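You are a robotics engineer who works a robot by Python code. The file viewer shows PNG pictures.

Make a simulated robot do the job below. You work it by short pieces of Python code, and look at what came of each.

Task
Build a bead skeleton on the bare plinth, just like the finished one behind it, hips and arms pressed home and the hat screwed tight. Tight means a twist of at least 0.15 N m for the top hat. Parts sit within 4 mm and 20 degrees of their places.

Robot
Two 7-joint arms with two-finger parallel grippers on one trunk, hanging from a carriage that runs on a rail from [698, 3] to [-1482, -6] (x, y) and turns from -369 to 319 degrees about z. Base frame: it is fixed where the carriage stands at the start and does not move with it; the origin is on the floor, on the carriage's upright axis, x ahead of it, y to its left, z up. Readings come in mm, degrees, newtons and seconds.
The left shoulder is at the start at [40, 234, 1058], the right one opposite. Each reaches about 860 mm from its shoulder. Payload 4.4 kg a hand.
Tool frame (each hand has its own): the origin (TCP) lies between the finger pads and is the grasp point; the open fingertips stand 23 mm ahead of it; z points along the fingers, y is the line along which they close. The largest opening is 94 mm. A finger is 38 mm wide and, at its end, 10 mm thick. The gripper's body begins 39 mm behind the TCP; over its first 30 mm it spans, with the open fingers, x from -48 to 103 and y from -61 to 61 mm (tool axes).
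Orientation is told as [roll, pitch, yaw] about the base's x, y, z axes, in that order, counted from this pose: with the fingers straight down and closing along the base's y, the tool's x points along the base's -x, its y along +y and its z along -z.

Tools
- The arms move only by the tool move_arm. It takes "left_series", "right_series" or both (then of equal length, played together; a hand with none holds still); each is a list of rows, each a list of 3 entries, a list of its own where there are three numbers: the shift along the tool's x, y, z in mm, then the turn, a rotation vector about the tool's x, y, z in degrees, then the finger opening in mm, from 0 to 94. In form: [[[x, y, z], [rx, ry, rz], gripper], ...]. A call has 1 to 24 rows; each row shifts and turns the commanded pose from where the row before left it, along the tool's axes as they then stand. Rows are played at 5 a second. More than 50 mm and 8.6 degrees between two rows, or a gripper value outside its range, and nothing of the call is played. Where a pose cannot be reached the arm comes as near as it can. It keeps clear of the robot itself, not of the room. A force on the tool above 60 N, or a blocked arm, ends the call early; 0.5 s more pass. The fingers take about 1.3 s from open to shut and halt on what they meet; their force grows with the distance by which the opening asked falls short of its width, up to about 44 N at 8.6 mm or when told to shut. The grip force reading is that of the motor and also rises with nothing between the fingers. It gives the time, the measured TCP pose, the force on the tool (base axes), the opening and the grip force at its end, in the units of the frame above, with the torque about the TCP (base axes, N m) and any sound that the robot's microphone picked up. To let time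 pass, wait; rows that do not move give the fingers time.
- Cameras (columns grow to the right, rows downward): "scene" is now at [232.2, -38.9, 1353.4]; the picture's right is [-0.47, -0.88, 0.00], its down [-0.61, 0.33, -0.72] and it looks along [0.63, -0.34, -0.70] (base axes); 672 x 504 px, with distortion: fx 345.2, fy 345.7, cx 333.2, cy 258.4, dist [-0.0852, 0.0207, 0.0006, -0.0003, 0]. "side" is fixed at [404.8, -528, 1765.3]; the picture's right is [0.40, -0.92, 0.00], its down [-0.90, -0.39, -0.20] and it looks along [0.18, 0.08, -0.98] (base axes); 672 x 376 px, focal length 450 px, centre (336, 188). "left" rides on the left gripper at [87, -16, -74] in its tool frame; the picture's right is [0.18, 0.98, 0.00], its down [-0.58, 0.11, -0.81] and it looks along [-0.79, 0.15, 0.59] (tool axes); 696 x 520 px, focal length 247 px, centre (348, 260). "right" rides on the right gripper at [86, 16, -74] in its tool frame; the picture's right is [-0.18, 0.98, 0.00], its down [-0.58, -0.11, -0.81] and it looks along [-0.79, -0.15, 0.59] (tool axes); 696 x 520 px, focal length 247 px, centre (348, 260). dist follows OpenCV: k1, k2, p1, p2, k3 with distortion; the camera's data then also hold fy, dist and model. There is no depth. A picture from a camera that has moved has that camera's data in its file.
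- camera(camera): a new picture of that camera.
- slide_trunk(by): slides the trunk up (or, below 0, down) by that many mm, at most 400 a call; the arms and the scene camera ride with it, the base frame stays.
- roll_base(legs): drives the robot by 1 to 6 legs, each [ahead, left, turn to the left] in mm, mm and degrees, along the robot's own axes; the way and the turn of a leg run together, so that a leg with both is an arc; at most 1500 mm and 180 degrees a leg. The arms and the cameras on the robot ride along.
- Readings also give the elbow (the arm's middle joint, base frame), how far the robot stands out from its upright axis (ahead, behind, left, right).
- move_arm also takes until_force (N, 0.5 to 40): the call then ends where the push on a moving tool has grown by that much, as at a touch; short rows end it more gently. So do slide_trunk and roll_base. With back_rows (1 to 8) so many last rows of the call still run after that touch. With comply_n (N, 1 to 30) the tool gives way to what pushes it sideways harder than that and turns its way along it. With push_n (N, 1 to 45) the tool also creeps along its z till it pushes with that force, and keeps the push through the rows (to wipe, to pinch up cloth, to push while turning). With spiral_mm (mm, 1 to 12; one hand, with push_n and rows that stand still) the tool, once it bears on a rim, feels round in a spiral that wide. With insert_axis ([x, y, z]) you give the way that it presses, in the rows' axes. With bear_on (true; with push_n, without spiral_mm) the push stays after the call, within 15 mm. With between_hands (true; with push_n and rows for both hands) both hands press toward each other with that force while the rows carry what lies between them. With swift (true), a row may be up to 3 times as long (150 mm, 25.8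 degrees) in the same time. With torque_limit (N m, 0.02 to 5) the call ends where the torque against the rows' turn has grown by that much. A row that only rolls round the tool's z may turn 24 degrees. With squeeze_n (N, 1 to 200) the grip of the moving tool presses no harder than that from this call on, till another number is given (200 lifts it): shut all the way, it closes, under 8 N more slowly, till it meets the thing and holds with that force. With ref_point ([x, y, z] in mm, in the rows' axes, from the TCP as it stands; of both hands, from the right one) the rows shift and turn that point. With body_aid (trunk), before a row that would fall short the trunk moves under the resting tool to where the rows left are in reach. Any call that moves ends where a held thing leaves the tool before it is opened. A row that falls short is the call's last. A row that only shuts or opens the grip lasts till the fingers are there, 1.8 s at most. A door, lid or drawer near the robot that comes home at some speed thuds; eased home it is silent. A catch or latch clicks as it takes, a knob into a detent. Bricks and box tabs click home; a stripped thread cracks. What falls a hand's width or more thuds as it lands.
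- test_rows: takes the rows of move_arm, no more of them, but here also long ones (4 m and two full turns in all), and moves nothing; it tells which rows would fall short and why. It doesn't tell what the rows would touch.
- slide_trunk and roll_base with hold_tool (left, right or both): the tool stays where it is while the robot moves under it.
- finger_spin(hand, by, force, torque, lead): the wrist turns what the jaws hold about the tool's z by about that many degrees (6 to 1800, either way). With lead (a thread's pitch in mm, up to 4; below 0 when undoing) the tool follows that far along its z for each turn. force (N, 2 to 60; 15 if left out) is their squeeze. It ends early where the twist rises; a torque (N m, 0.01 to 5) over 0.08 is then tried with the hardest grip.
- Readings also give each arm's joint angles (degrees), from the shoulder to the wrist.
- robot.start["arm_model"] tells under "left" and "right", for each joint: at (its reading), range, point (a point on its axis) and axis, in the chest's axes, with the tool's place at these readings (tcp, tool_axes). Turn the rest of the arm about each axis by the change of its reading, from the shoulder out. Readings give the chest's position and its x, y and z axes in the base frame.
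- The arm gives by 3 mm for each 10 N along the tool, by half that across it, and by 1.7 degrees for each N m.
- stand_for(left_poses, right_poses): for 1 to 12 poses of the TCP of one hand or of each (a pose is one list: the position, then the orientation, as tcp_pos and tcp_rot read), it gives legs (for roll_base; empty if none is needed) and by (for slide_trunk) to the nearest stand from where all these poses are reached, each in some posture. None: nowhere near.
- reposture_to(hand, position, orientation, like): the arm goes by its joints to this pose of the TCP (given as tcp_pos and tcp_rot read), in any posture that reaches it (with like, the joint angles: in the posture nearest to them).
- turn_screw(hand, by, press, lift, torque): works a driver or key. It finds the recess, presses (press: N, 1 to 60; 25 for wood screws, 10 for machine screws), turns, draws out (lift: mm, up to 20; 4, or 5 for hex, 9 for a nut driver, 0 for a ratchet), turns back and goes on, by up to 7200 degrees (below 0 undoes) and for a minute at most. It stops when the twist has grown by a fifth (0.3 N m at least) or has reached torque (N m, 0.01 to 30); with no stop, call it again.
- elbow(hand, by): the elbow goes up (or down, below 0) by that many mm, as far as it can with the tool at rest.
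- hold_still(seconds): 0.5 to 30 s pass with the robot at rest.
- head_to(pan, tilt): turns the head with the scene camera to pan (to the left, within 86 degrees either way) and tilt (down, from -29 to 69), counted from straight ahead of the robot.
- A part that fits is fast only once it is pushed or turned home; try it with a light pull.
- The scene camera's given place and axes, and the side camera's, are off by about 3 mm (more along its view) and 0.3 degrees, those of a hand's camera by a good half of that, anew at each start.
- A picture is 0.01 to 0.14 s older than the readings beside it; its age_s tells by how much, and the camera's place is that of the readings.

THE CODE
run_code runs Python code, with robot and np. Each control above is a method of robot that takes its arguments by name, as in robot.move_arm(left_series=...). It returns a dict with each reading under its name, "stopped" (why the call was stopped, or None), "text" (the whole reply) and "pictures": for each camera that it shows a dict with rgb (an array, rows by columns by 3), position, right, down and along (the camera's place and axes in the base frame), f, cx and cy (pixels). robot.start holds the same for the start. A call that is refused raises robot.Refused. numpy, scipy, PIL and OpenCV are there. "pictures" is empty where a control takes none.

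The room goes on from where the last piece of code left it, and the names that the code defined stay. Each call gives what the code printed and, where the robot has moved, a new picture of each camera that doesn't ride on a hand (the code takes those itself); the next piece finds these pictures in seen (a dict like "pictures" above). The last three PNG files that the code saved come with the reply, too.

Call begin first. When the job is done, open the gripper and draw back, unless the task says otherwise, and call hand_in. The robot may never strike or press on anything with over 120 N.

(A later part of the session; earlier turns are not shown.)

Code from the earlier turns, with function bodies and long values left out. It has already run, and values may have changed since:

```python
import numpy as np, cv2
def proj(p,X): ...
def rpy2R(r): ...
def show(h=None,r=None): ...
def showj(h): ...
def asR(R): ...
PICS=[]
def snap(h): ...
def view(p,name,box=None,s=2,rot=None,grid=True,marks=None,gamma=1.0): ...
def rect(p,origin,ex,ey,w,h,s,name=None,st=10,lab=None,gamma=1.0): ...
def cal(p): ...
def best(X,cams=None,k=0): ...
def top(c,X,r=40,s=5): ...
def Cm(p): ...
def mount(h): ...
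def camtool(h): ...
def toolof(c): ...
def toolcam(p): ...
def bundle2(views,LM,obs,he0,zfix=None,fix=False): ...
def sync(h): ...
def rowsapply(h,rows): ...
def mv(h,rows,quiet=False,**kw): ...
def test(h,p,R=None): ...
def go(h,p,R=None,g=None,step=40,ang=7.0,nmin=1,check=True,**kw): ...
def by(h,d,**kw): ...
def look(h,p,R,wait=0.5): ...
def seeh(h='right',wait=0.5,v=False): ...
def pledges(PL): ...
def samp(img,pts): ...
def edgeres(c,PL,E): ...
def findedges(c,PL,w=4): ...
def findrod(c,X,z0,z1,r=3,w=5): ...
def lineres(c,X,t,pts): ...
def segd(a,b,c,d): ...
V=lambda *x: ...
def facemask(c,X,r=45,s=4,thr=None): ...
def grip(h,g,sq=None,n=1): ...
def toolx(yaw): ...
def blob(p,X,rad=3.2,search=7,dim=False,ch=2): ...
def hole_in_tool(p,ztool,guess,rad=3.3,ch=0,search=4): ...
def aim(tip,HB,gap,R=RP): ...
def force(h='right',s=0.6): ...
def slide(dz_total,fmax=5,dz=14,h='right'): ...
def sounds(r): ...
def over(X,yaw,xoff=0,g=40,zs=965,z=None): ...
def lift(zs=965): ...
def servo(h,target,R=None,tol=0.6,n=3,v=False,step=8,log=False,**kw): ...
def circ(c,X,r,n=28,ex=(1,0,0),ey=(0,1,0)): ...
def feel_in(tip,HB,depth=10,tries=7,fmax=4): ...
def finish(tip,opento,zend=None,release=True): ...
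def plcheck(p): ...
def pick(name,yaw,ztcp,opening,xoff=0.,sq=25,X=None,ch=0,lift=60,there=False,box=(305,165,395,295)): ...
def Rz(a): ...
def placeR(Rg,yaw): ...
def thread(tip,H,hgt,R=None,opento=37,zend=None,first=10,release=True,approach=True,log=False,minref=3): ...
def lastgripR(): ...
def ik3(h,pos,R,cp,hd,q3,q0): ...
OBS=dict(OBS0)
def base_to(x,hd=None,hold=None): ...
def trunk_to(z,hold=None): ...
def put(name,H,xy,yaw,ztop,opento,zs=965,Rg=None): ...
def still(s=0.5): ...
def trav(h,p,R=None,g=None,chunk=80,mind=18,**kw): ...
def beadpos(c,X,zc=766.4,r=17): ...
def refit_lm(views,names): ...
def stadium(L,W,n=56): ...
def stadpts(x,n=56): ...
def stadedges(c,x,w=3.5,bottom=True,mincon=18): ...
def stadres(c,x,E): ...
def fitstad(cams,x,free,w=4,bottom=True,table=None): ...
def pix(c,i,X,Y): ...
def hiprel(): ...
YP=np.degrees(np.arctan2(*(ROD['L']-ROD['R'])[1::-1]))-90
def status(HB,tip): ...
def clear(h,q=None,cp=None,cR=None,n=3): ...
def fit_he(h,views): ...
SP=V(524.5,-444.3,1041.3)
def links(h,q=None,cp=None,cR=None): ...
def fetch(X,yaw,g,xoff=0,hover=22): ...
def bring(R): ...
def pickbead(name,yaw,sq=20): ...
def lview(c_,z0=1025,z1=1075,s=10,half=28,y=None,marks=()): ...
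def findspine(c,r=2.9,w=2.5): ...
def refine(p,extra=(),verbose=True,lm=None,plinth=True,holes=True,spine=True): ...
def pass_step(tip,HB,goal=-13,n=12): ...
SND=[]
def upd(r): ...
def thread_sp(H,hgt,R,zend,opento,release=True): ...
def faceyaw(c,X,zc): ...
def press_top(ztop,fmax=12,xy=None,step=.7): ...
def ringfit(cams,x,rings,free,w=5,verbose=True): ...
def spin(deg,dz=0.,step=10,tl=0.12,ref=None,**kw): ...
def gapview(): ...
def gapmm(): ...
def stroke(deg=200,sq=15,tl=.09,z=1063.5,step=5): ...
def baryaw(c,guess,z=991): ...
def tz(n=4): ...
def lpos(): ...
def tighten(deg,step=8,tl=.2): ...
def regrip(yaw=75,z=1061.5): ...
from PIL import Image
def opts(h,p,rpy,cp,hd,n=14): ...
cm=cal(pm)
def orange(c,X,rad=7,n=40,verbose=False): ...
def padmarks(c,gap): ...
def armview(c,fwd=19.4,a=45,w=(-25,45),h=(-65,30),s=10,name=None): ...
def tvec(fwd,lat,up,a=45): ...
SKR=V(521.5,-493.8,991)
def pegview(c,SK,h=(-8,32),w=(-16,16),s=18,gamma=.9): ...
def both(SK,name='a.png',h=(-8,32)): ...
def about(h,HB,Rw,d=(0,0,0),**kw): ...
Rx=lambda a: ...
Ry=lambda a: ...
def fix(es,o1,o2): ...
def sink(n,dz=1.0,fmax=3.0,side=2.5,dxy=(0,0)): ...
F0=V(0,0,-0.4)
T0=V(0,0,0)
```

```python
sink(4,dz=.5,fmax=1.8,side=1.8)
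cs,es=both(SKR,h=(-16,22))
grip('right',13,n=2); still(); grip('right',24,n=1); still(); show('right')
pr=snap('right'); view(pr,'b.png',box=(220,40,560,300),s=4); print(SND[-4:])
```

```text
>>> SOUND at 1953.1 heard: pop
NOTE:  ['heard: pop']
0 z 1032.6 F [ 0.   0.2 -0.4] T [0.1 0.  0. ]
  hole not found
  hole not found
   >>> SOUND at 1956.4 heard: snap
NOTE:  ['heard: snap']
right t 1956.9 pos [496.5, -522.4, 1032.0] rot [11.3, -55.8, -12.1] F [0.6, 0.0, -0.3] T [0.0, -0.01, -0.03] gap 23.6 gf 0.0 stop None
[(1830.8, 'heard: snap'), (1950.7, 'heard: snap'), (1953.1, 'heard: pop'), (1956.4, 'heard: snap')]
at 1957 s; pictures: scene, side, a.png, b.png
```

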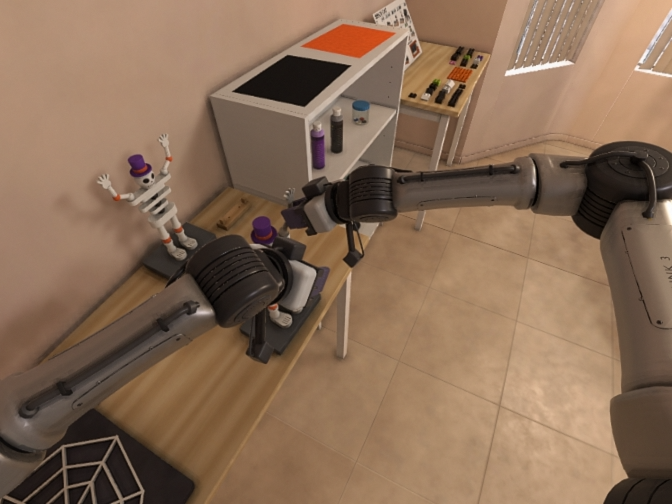

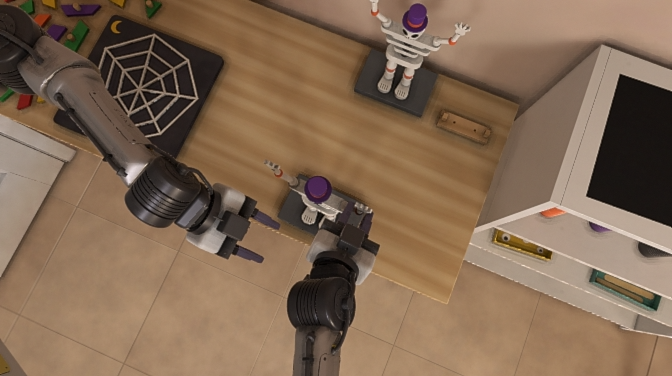

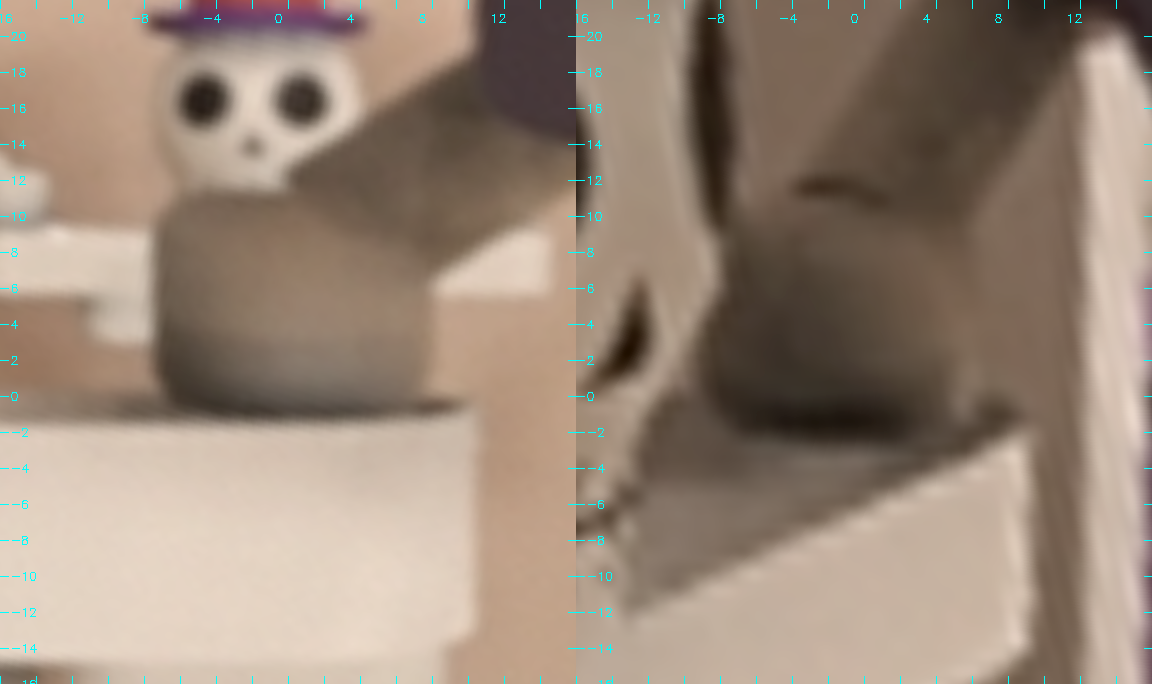

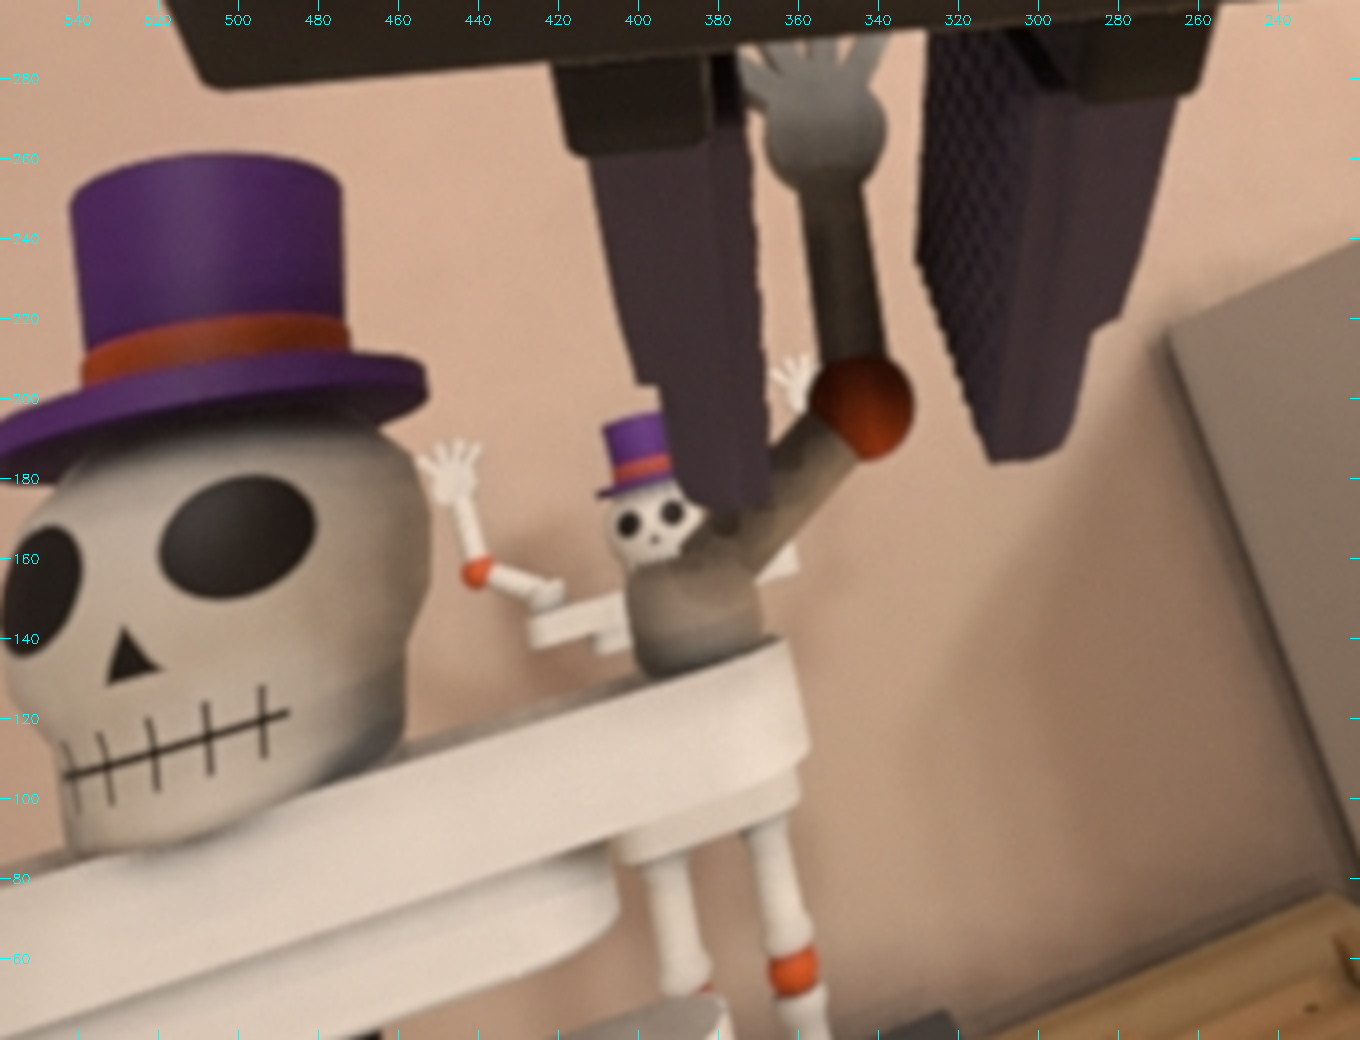

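```python
grip('right',32); by('right',[-25,1,2],step=5); by('right',[-45,2,10],step=15)
OBS['armR']=(V(520.5,-521,1015),V(520,-526,1065),14); OBS['armR2']=(V(521.5,-494,998),V(520.5,-521,1015),8)
trav('left',(385,-330,1075),step=15); trav('left',(380,-200,1075)); 
RF=rpy2R([0,-20,YP])
trav('right',(390,-500,1075),rpy2R([0,-35,YP]),g=90); showj('right')
trav('right',(420,-455,1040),RF); showj('right'); print(clear('right'))
pr,cr,(tp,tR)=seeh('right',v=True); print(cr['position']); view(pr,'a.png',s=2)
ub=Rz(YP)[:,1]
rect(cr,(SP[0],SP[1],0),-ub,(0,0,1),(-110,110),(770,1090),3.6,'b.png'); print(SND[-3:])
```

```text
right q [113.8, 68.1, -112.4, 119.1, 79.1, -55.3, 33.2] elbow [-12.3, -602.4, 1228.9] chest [47.5, 0.5, 1173.0] base [48.7, 2.3, -24.7]
right q [111.4, 54.8, -114.4, 113.1, 86.7, -63.0, 36.8] elbow [70.0, -586.6, 1248.4] chest [47.0, -0.1, 1174.3] base [48.7, 2.3, -24.7]
[(92, 'body', 'armR'), (93, 'body', 'hat'), (94, 'neck', 'hat')]
refine 0 holes [ 7  0 13 25] spine [] corr [ 0.   0.2 -0.  -0.   0.5 -0.5] rms 0.24
[ 313.8 -434.4 1082.1]
[(1950.7, 'heard: snap'), (1953.1, 'heard: pop'), (1956.4, 'heard: snap')]
at 1967 s; pictures: scene, side, a.png, b.png
```

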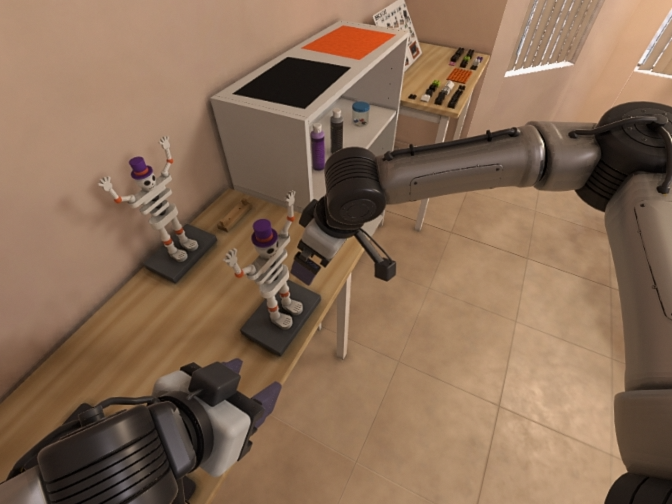

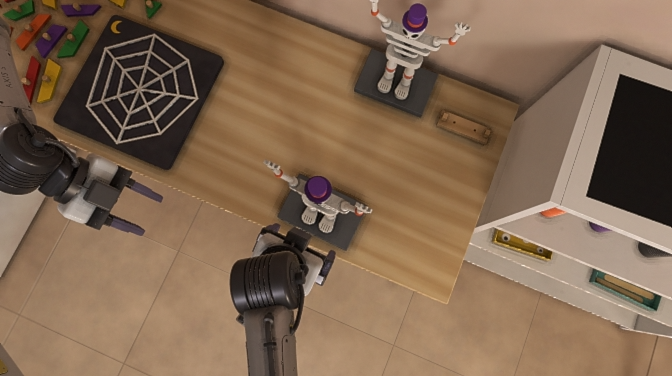

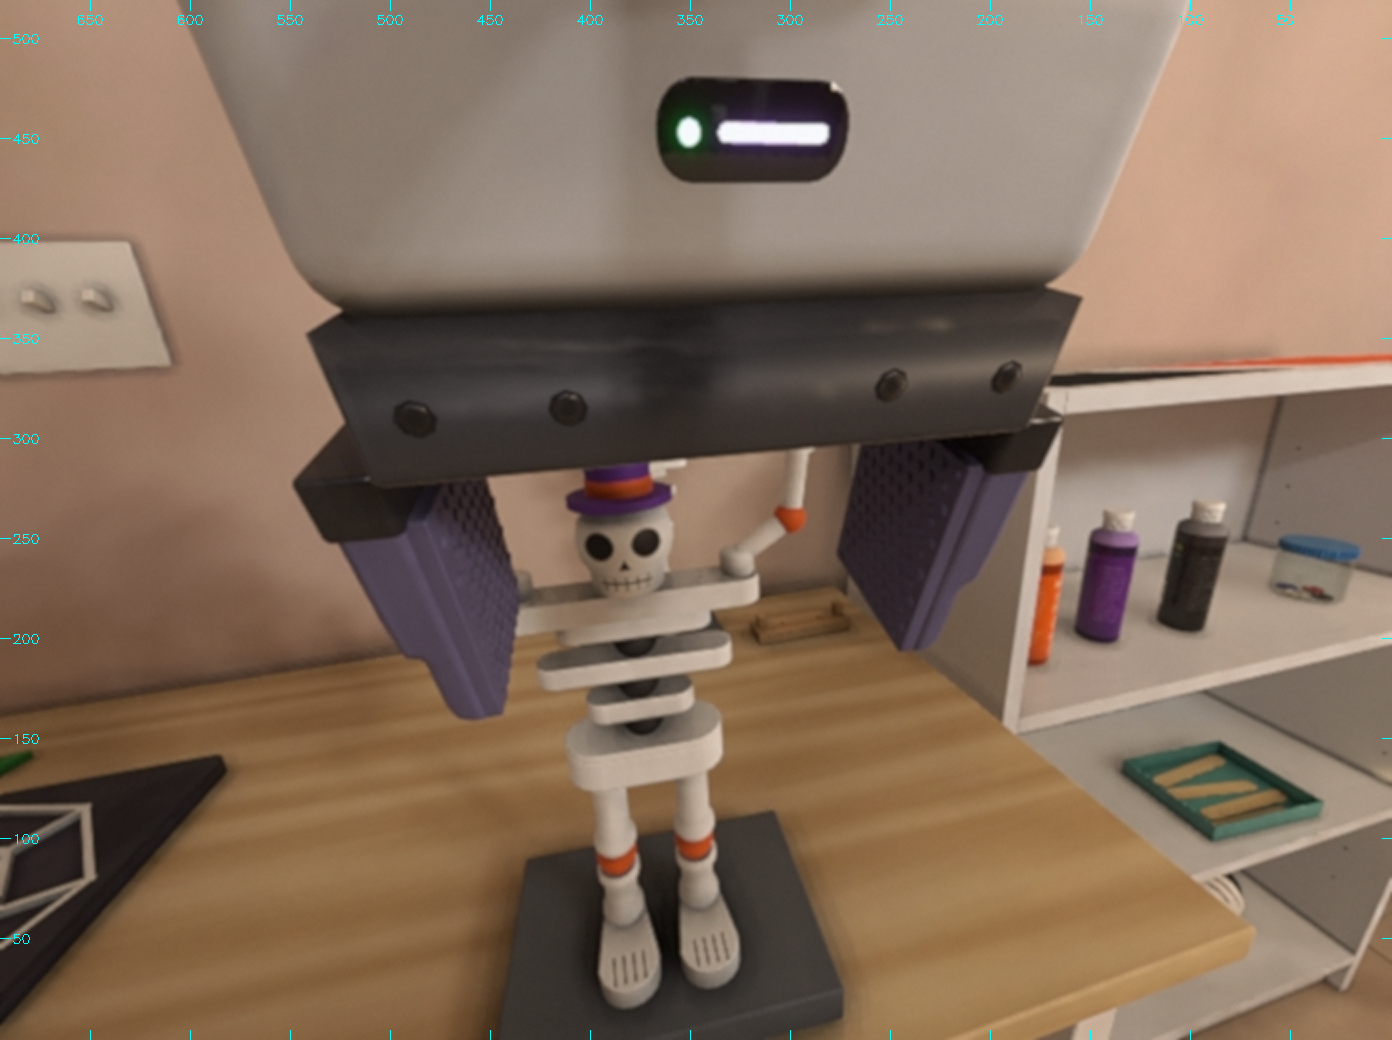

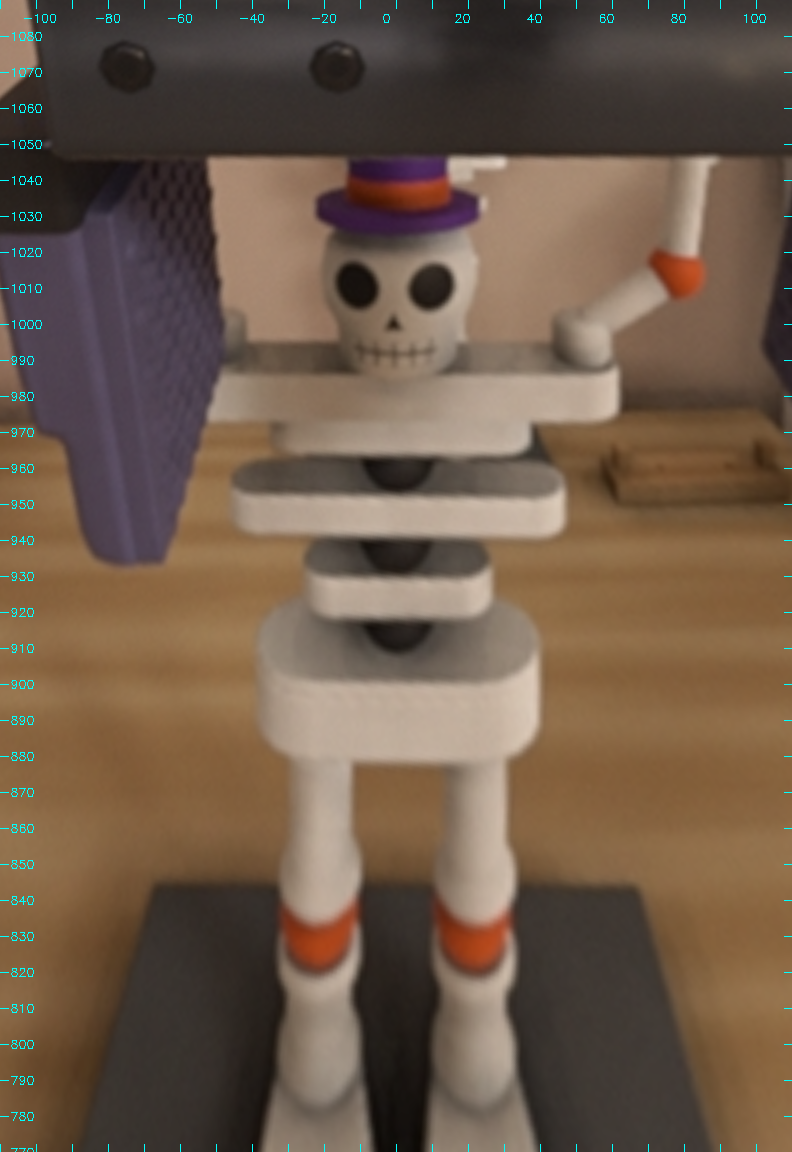

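```python
RA2=rpy2R([0,-50,YP])
trav('right',(410,-456,1075),RA2,g=94); still(); pa=snap('right'); ca=cal(pa)
trav('right',(410,-456,900),RA2); showj('right'); print(clear('right')); pb,cb,_=seeh('right',v=True)
MC=V(877,-481.5,0)
A=np.hstack([rect(ca,(SP[0],SP[1],0),-ub,(0,0,1),(-100,100),(905,1085),3.4),rect(cm,MC,(0,-1,0),(0,0,1),(-100,100),(905,1085),3.4)])
Image.fromarray(A).save('a.png')
cmod=[cal(p) for p in PICS if p['cam']=='right' and abs(p['position'][2]-841)<6 and abs(p['position'][0]-662)<8][-1]
B=np.hstack([rect(cb,(SP[0],SP[1],0),-ub,(0,0,1),(-65,65),(765,935),5),rect(cmod,MC,(0,-1,0),(0,0,1),(-65,65),(765,935),5)])
Image.fromarray(B).save('b.png')
view(pb,'c.png',s=2); print(SND[-3:])
```

```text
right q [82.1, 62.6, -111.0, 118.6, 20.1, -36.9, 72.8] elbow [30.5, -599.7, 1139.5] chest [47.3, 0.9, 1177.3] base [48.7, 2.3, -24.7]
[(93, 'cam', 'table'), (119, 'body', 'hips'), (119, 'neck', 'skull')]
refine 0 holes [26  0 19 25] spine [] corr [ 0.8  0.3 -0.2 -0.  -0.2 -2.1] rms 0.14
[(1950.7, 'heard: snap'), (1953.1, 'heard: pop'), (1956.4, 'heard: snap')]
at 1972 s; pictures: scene, side, a.png, b.png, c.png
```

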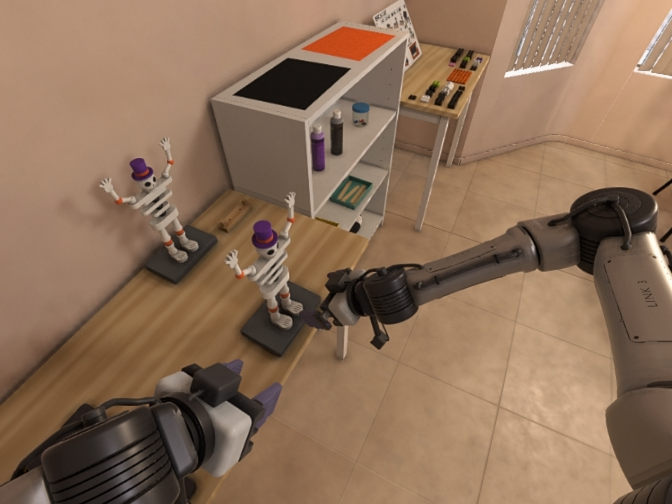

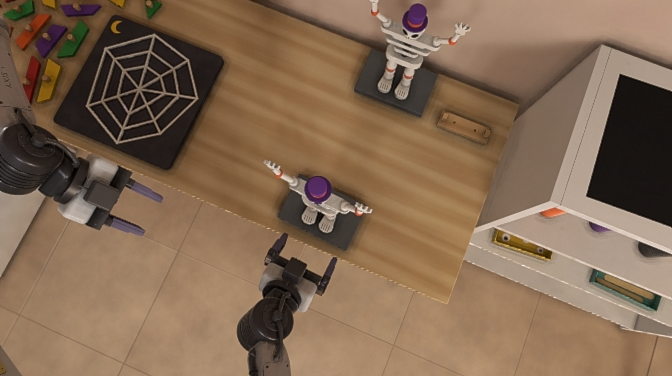

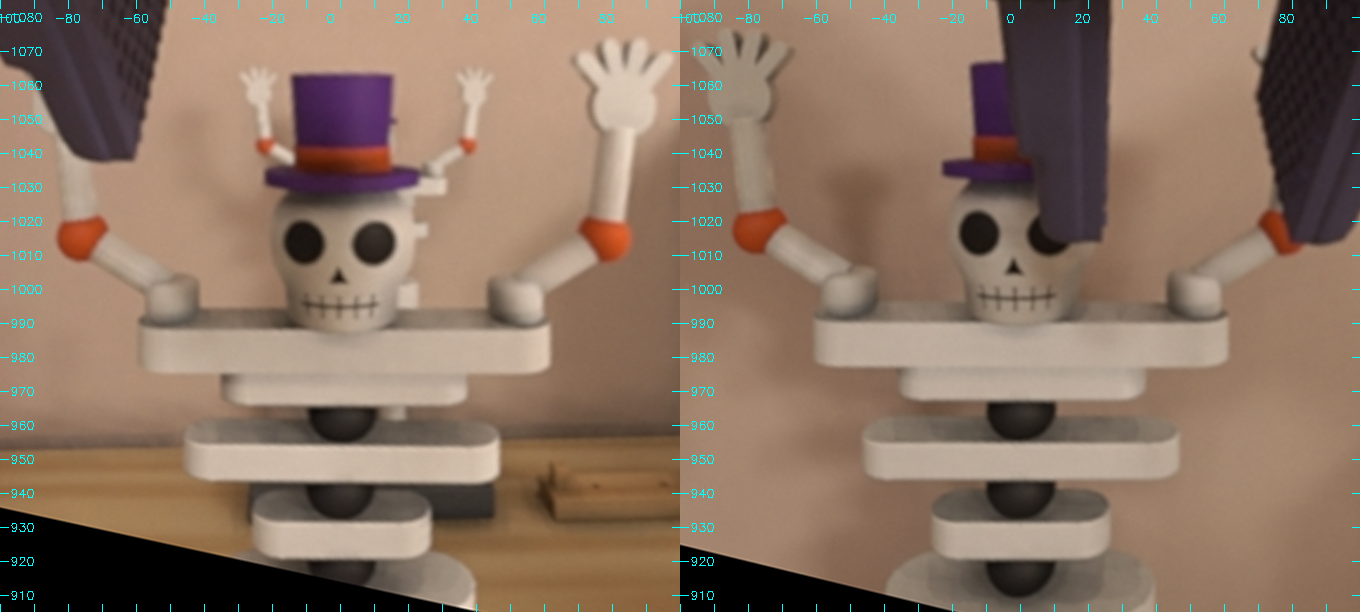

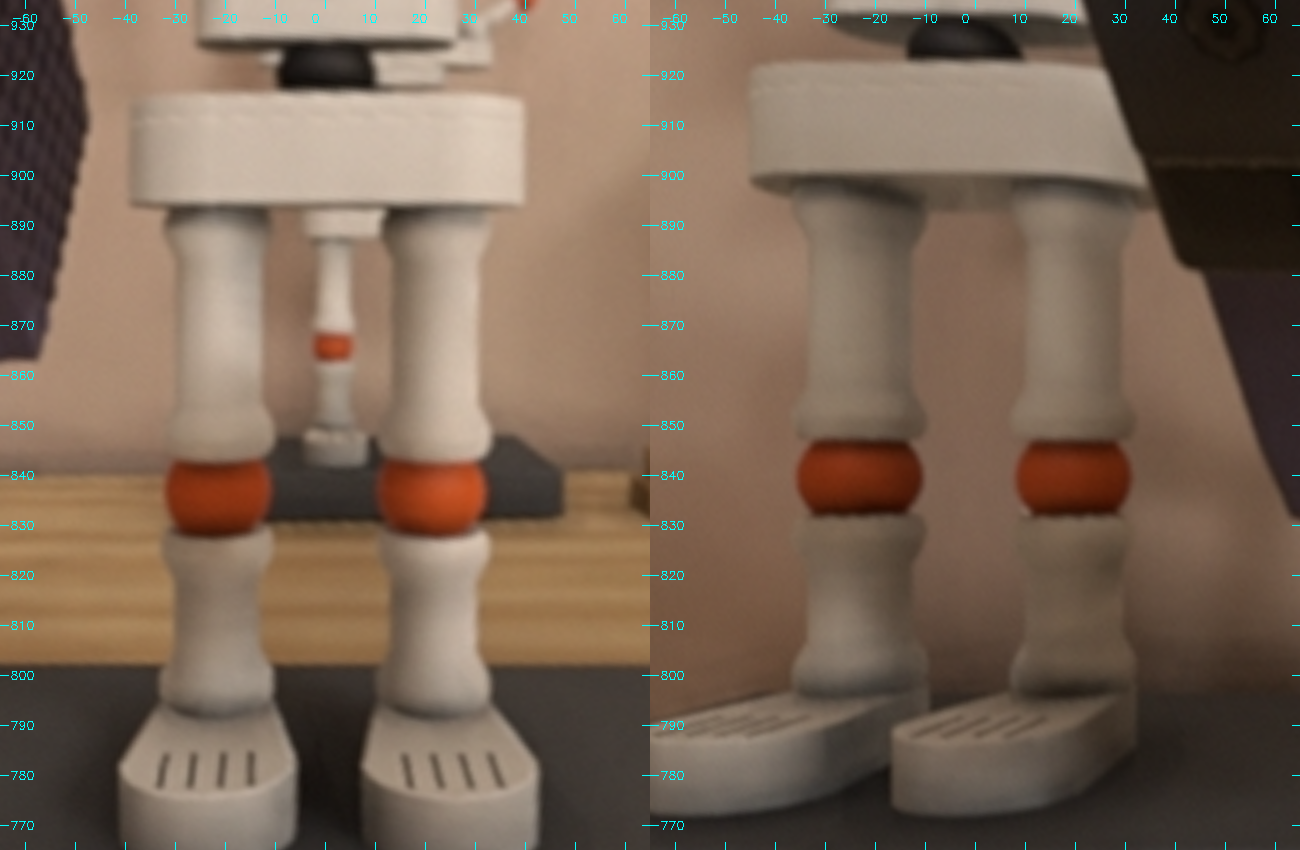

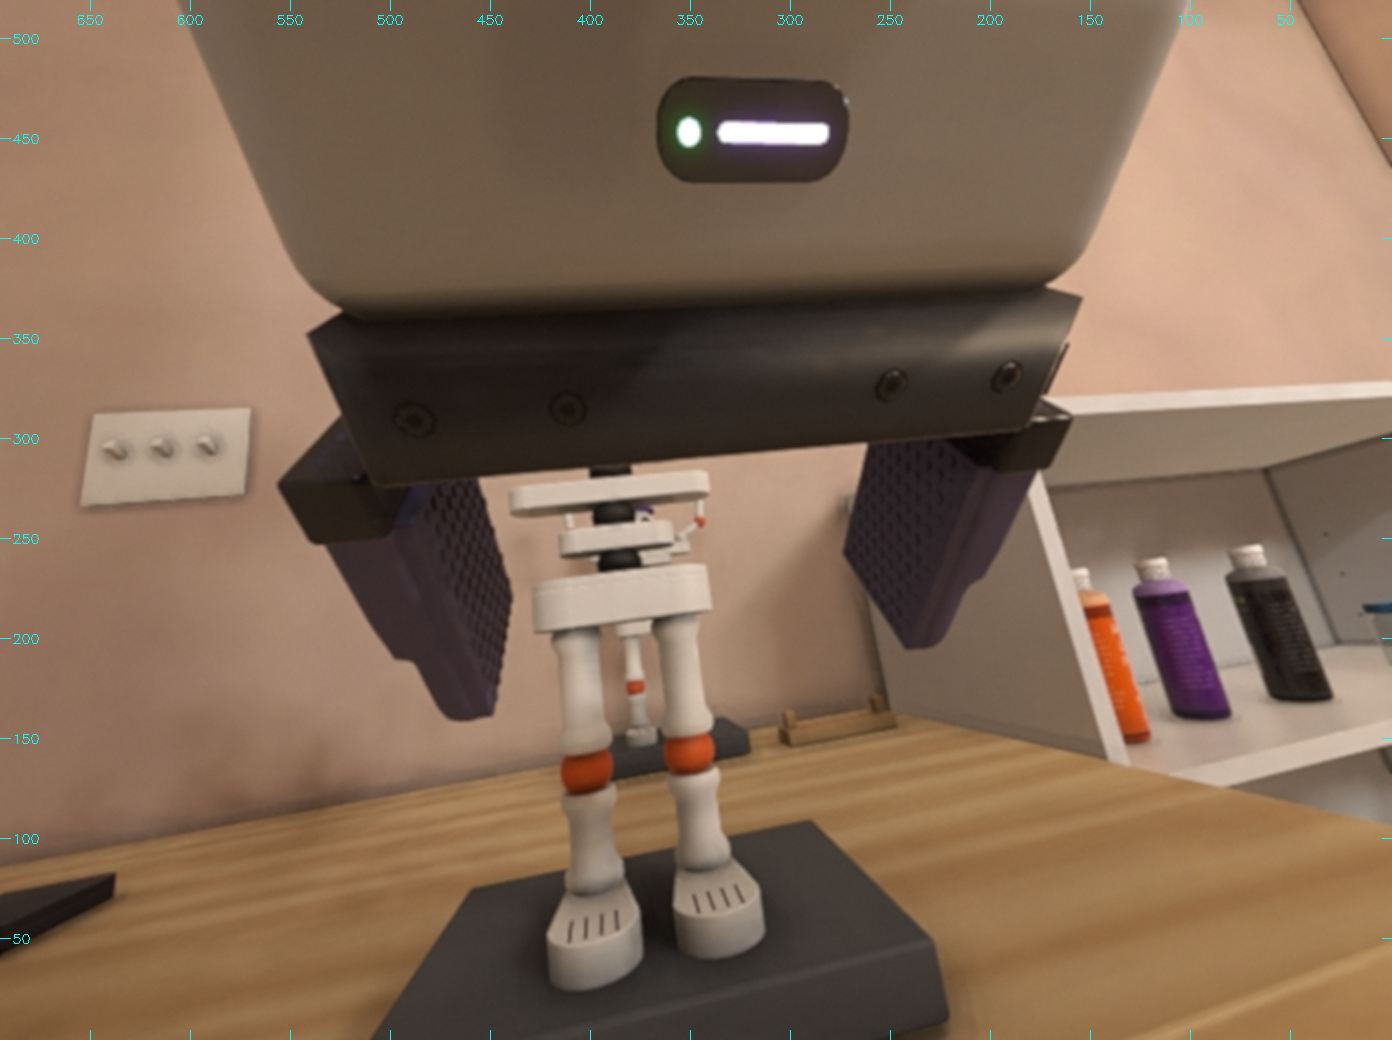

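```python
trav('right',(330,-520,1000),RA2); trav('right',(250,-600,1050),rpy2R([0,-20,0])); showj('right')
base_to(190); print(clear('left'),clear('right')); show('left')
RL3=rpy2R([0,-55,-90]); SH=[]
for P in [(712,-260,1075),(712,-260,975),(712,-260,885)]:
    trav('left',P,RL3,g=20); still(); SH.append(cal(snap('left'))); print(SH[-1]['position'],clear('left',n=2))
view(PICS[-2],'a.png',s=2)
def side(c,X,z,s=4,w=45):
    d=X-c['position']; d[2]=0; d/=np.linalg.norm(d); return rect(c,X*[1,1,0],np.cross(d,[0,0,1.]),(0,0,1),(-w,w),z,s)
Image.fromarray(np.hstack([side(c,X,(770,1085),3.6,32) for c in SH for X in (SP,MC)])).save('b.png')
```

```text
right q [102.9, 88.3, -99.0, 115.9, 91.2, -73.2, 2.8] elbow [-133.5, -585.7, 1182.0] chest [48.2, -0.1, 1180.2] base [48.7, 2.3, -24.7]
base [187.3, -1.8, -24.9] None 
[(170, 'elbow', 'wall'), (173, 'body', 'armL'), (173, 'upper', 'wall')] [(118, 'body', 'armR'), (126, 'neck', 'armR'), (148, 'body', 'armR2')]
left t 1977.9 pos [521.9, -201.4, 1075.9] rot [0.4, -44.9, -92.2] F [-0.3, -0.1, -0.6] T [0.0, 0.0, -0.01] gap 46.0 gf 0.1 stop None
[ 695.8 -147.5 1049.4] [(143, 'wrist', 'wall'), (153, 'body', 'wall')]
[ 696.2 -148.6  950.2] [(143, 'wrist', 'wall'), (153, 'body', 'wall')]
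[ 694.9 -147.9  856. ] [(65, 'cam', 'table'), (123, 'neck', 'table')]
at 1987 s; pictures: scene, side, a.png, b.png
```

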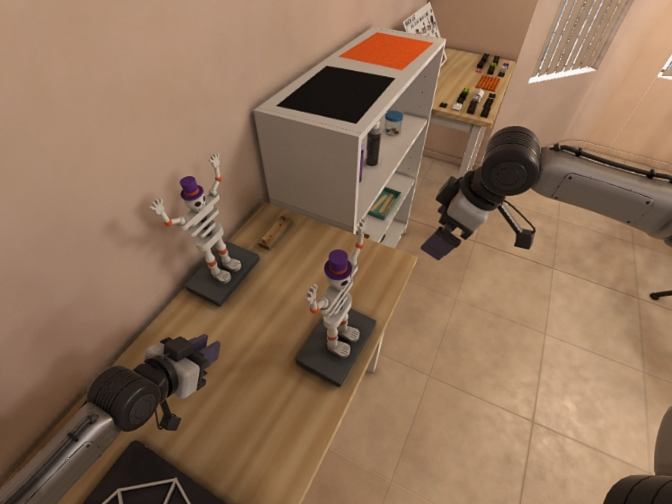

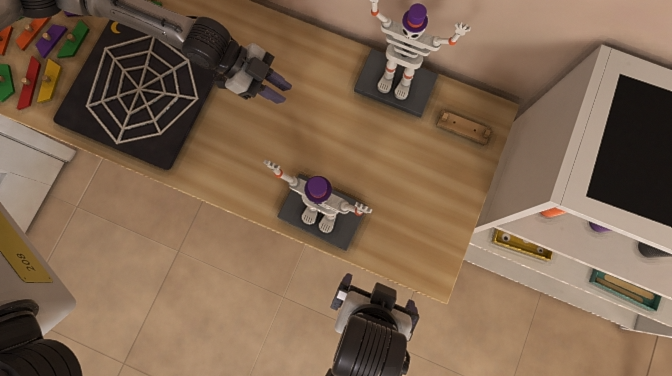

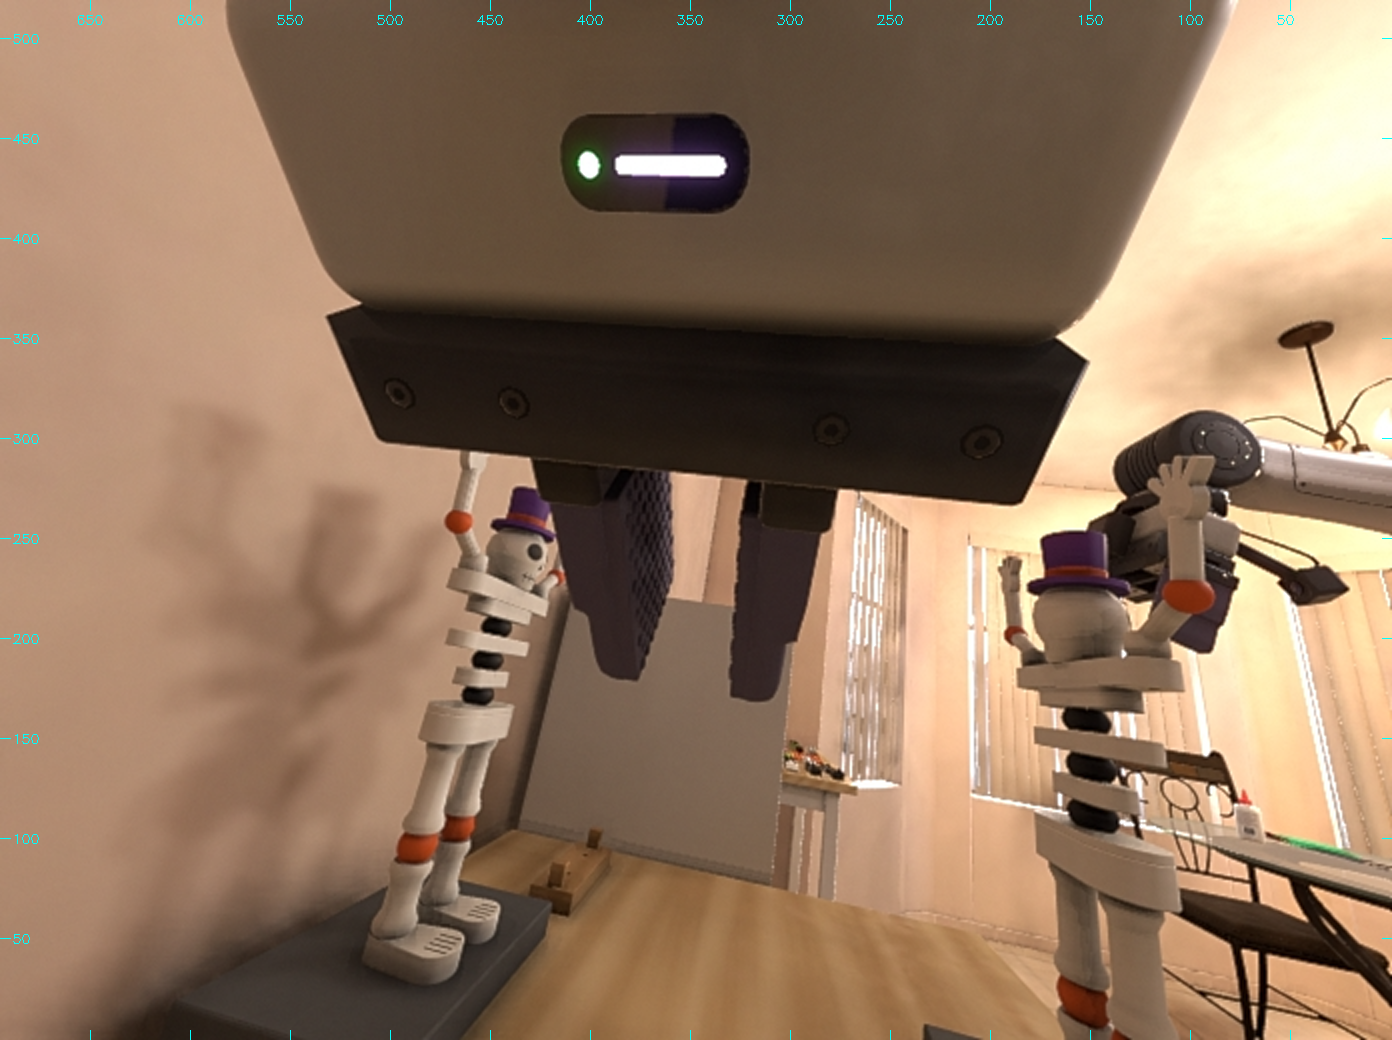

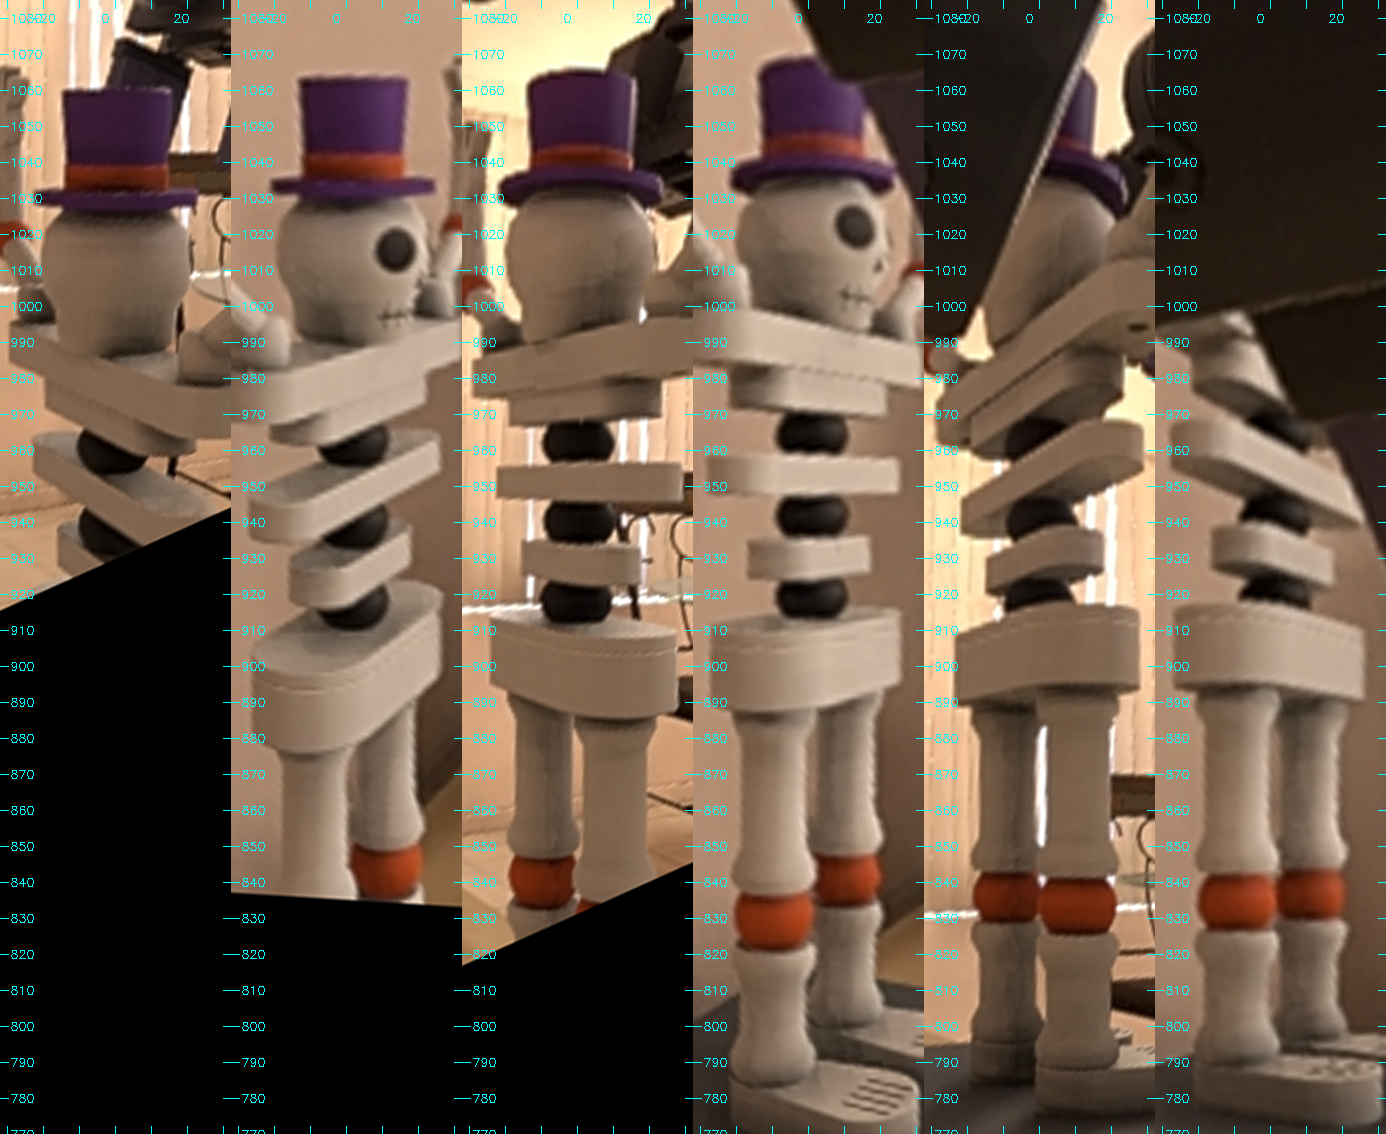

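```python
print(len(PICS),[k for k in PICS[-1].keys()])
last=None
for i,p in enumerate(PICS):
    if p['cam']=='left':
        key=tuple(np.round(np.array(p['position'])/6))
        if key!=last: print(i,p.get('t'),np.round(p['position']),np.round(p['along'],2))
        last=key
```

```text
761 ['position', 'right', 'down', 'along', 'f', 'cx', 'cy', 'age_s', 'rgb', 'cam', 'id', 'tcp', 'q']
342 None [ 537.  -91. 1001.] [ 0.2 -1.   0.1]
343 None [ 541. -187.  924.] [ 0.1 -1.   0.1]
344 None [ 541. -207.  885.] [ 0.1 -1.   0.1]
345 None [ 623. -229.  980.] [-0.2 -0.9 -0.4]
346 None [ 626. -246. 1005.] [ 0.1 -0.8 -0.6]
347 None [ 579. -208. 1059.] [ 0.3 -0.8 -0.4]
348 None [ 541. -187. 1024.] [ 0.1 -1.   0.1]
360 None [ 542. -142.  993.] [ 0.1 -1.   0.1]
466 None [ 563. -141.  978.] [ 0.1 -1.   0.1]
483 None [ 564. -142. 1018.] [ 0.1 -1.   0.1]
671 None [ 520. -219.  948.] [ 0.1 -0.8  0.5]
673 None [ 515. -265.  942.] [ 0.1 -0.8  0.5]
674 None [ 516. -288.  940.] [ 0.1 -0.8  0.5]
696 None [ 522. -214.  944.] [ 0.1 -0.8  0.5]
710 None [ 540. -138. 1052.] [ 0.1 -1.   0.1]
714 None [ 544. -170. 1050.] [ 0.1 -1.   0.1]
740 None [ 421. -279. 1047.] [ 0.1 -1.   0.1]
743 None [ 402. -271. 1050.] [ 0.1 -1.   0.1]
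758 None [ 696. -150. 1048.] [ 0.1 -0.9  0.3]
759 None [ 697. -151.  949.] [ 0.1 -0.9  0.3]
760 None [ 695. -150.  854.] [ 0.1 -0.9  0.3]
at 1987 s; pictures: none, as the robot has not moved
```

```python
ids=[i for i in range(483,671) if PICS[i]['cam']=='left']; print(len(ids),ids)
pick=[ids[int(k)] for k in np.linspace(0,len(ids)-1,10)]
ims=[]
for i in pick:
    im=side(cal(PICS[i]),SP,(885,1075),5,14); cv2.putText(im,str(i),(60,45),0,.6,(0,255,0),2); ims.append(im)
Image.fromarray(np.hstack(ims)).save('b.png')
```

```text
17 [483, 492, 534, 577, 583, 595, 596, 598, 600, 602, 605, 608, 614, 620, 627, 630, 637]
at 1987 s; pictures: b.png
```

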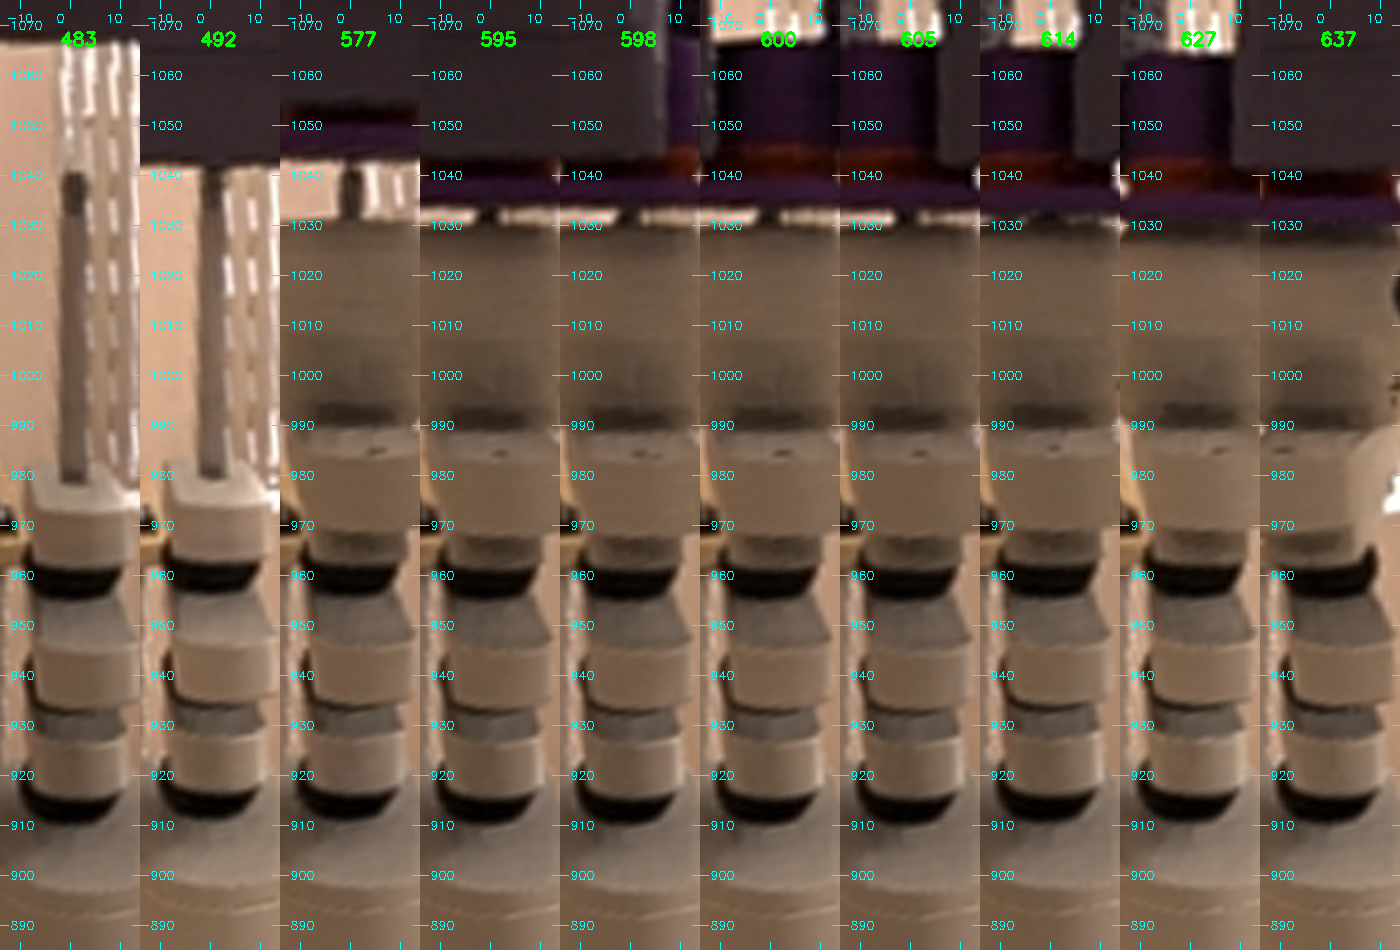

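```python
trav('left',(690,-200,1060),RL3,g=80); trav('left',(520,-120,1080),rpy2R([0,-35,-80])); showj('left'); print(clear('left'))
base_to(10); print(clear('left'),clear('right'))
r=upd(robot.hold_still(seconds=5)); show('left'); show('right'); print(SND)
s1=robot.camera(camera='side')['pictures']['side']['rgb']; s0=robot.start['pictures']['side']['rgb']
Image.fromarray(np.vstack([s0,s1])).resize((1176,1316),Image.BICUBIC).save('a.png')
sc=robot.camera(camera='scene')['pictures']['scene']; uv=proj(sc,np.array([[524.6,-444.7,930],[877,-482,930]])); c=uv.mean(0)
view(sc,'b.png',box=(c[0]-130,c[1]-105,c[0]+130,c[1]+125),s=5,rot=False,grid=False);
```

```text
left q [90.0, 35.0, -81.1, 142.1, 68.9, -73.9, 54.7] elbow [697.8, 233.3, 1180.4] chest [189.9, 1.0, 1175.3] base [188.6, 0.8, -24.5]
[(171, 'elbow', 'wall'), (174, 'upper', 'wall'), (182, 'fore', 'wall')]
base [6.7, -2.5, -24.9] None 
[(292, 'body', 'armL'), (303, 'cam', 'table'), (303, 'neck', 'armL')] [(297, 'body', 'armR'), (297, 'neck', 'armR'), (303, 'cam', 'table')]
left t 2000.3 pos [338.4, -121.9, 1082.4] rot [-0.1, -35.2, -80.4] F [0.1, 0.0, 0.0] T [-0.02, -0.01, -0.02] gap 79.7 gf 0.2 stop None
right t 2000.3 pos [208.9, -601.2, 1052.6] rot [0.0, -20.1, 0.0] F [-0.6, -1.0, 0.2] T [0.01, 0.01, 0.03] gap 94.1 gf 0.2 stop None
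[(1214.8, 'heard: snap'), (1267.5, 'heard: pop'), (1376.9, 'heard: snap'), (1442.1, 'heard: pop'), (1822.3, 'heard: snap'), (1830.8, 'heard: snap'), (1950.7, 'heard: snap'), (1953.1, 'heard: pop'), (1956.4, 'heard: snap')]
at 2000 s; pictures: scene, side, a.png, b.png
```

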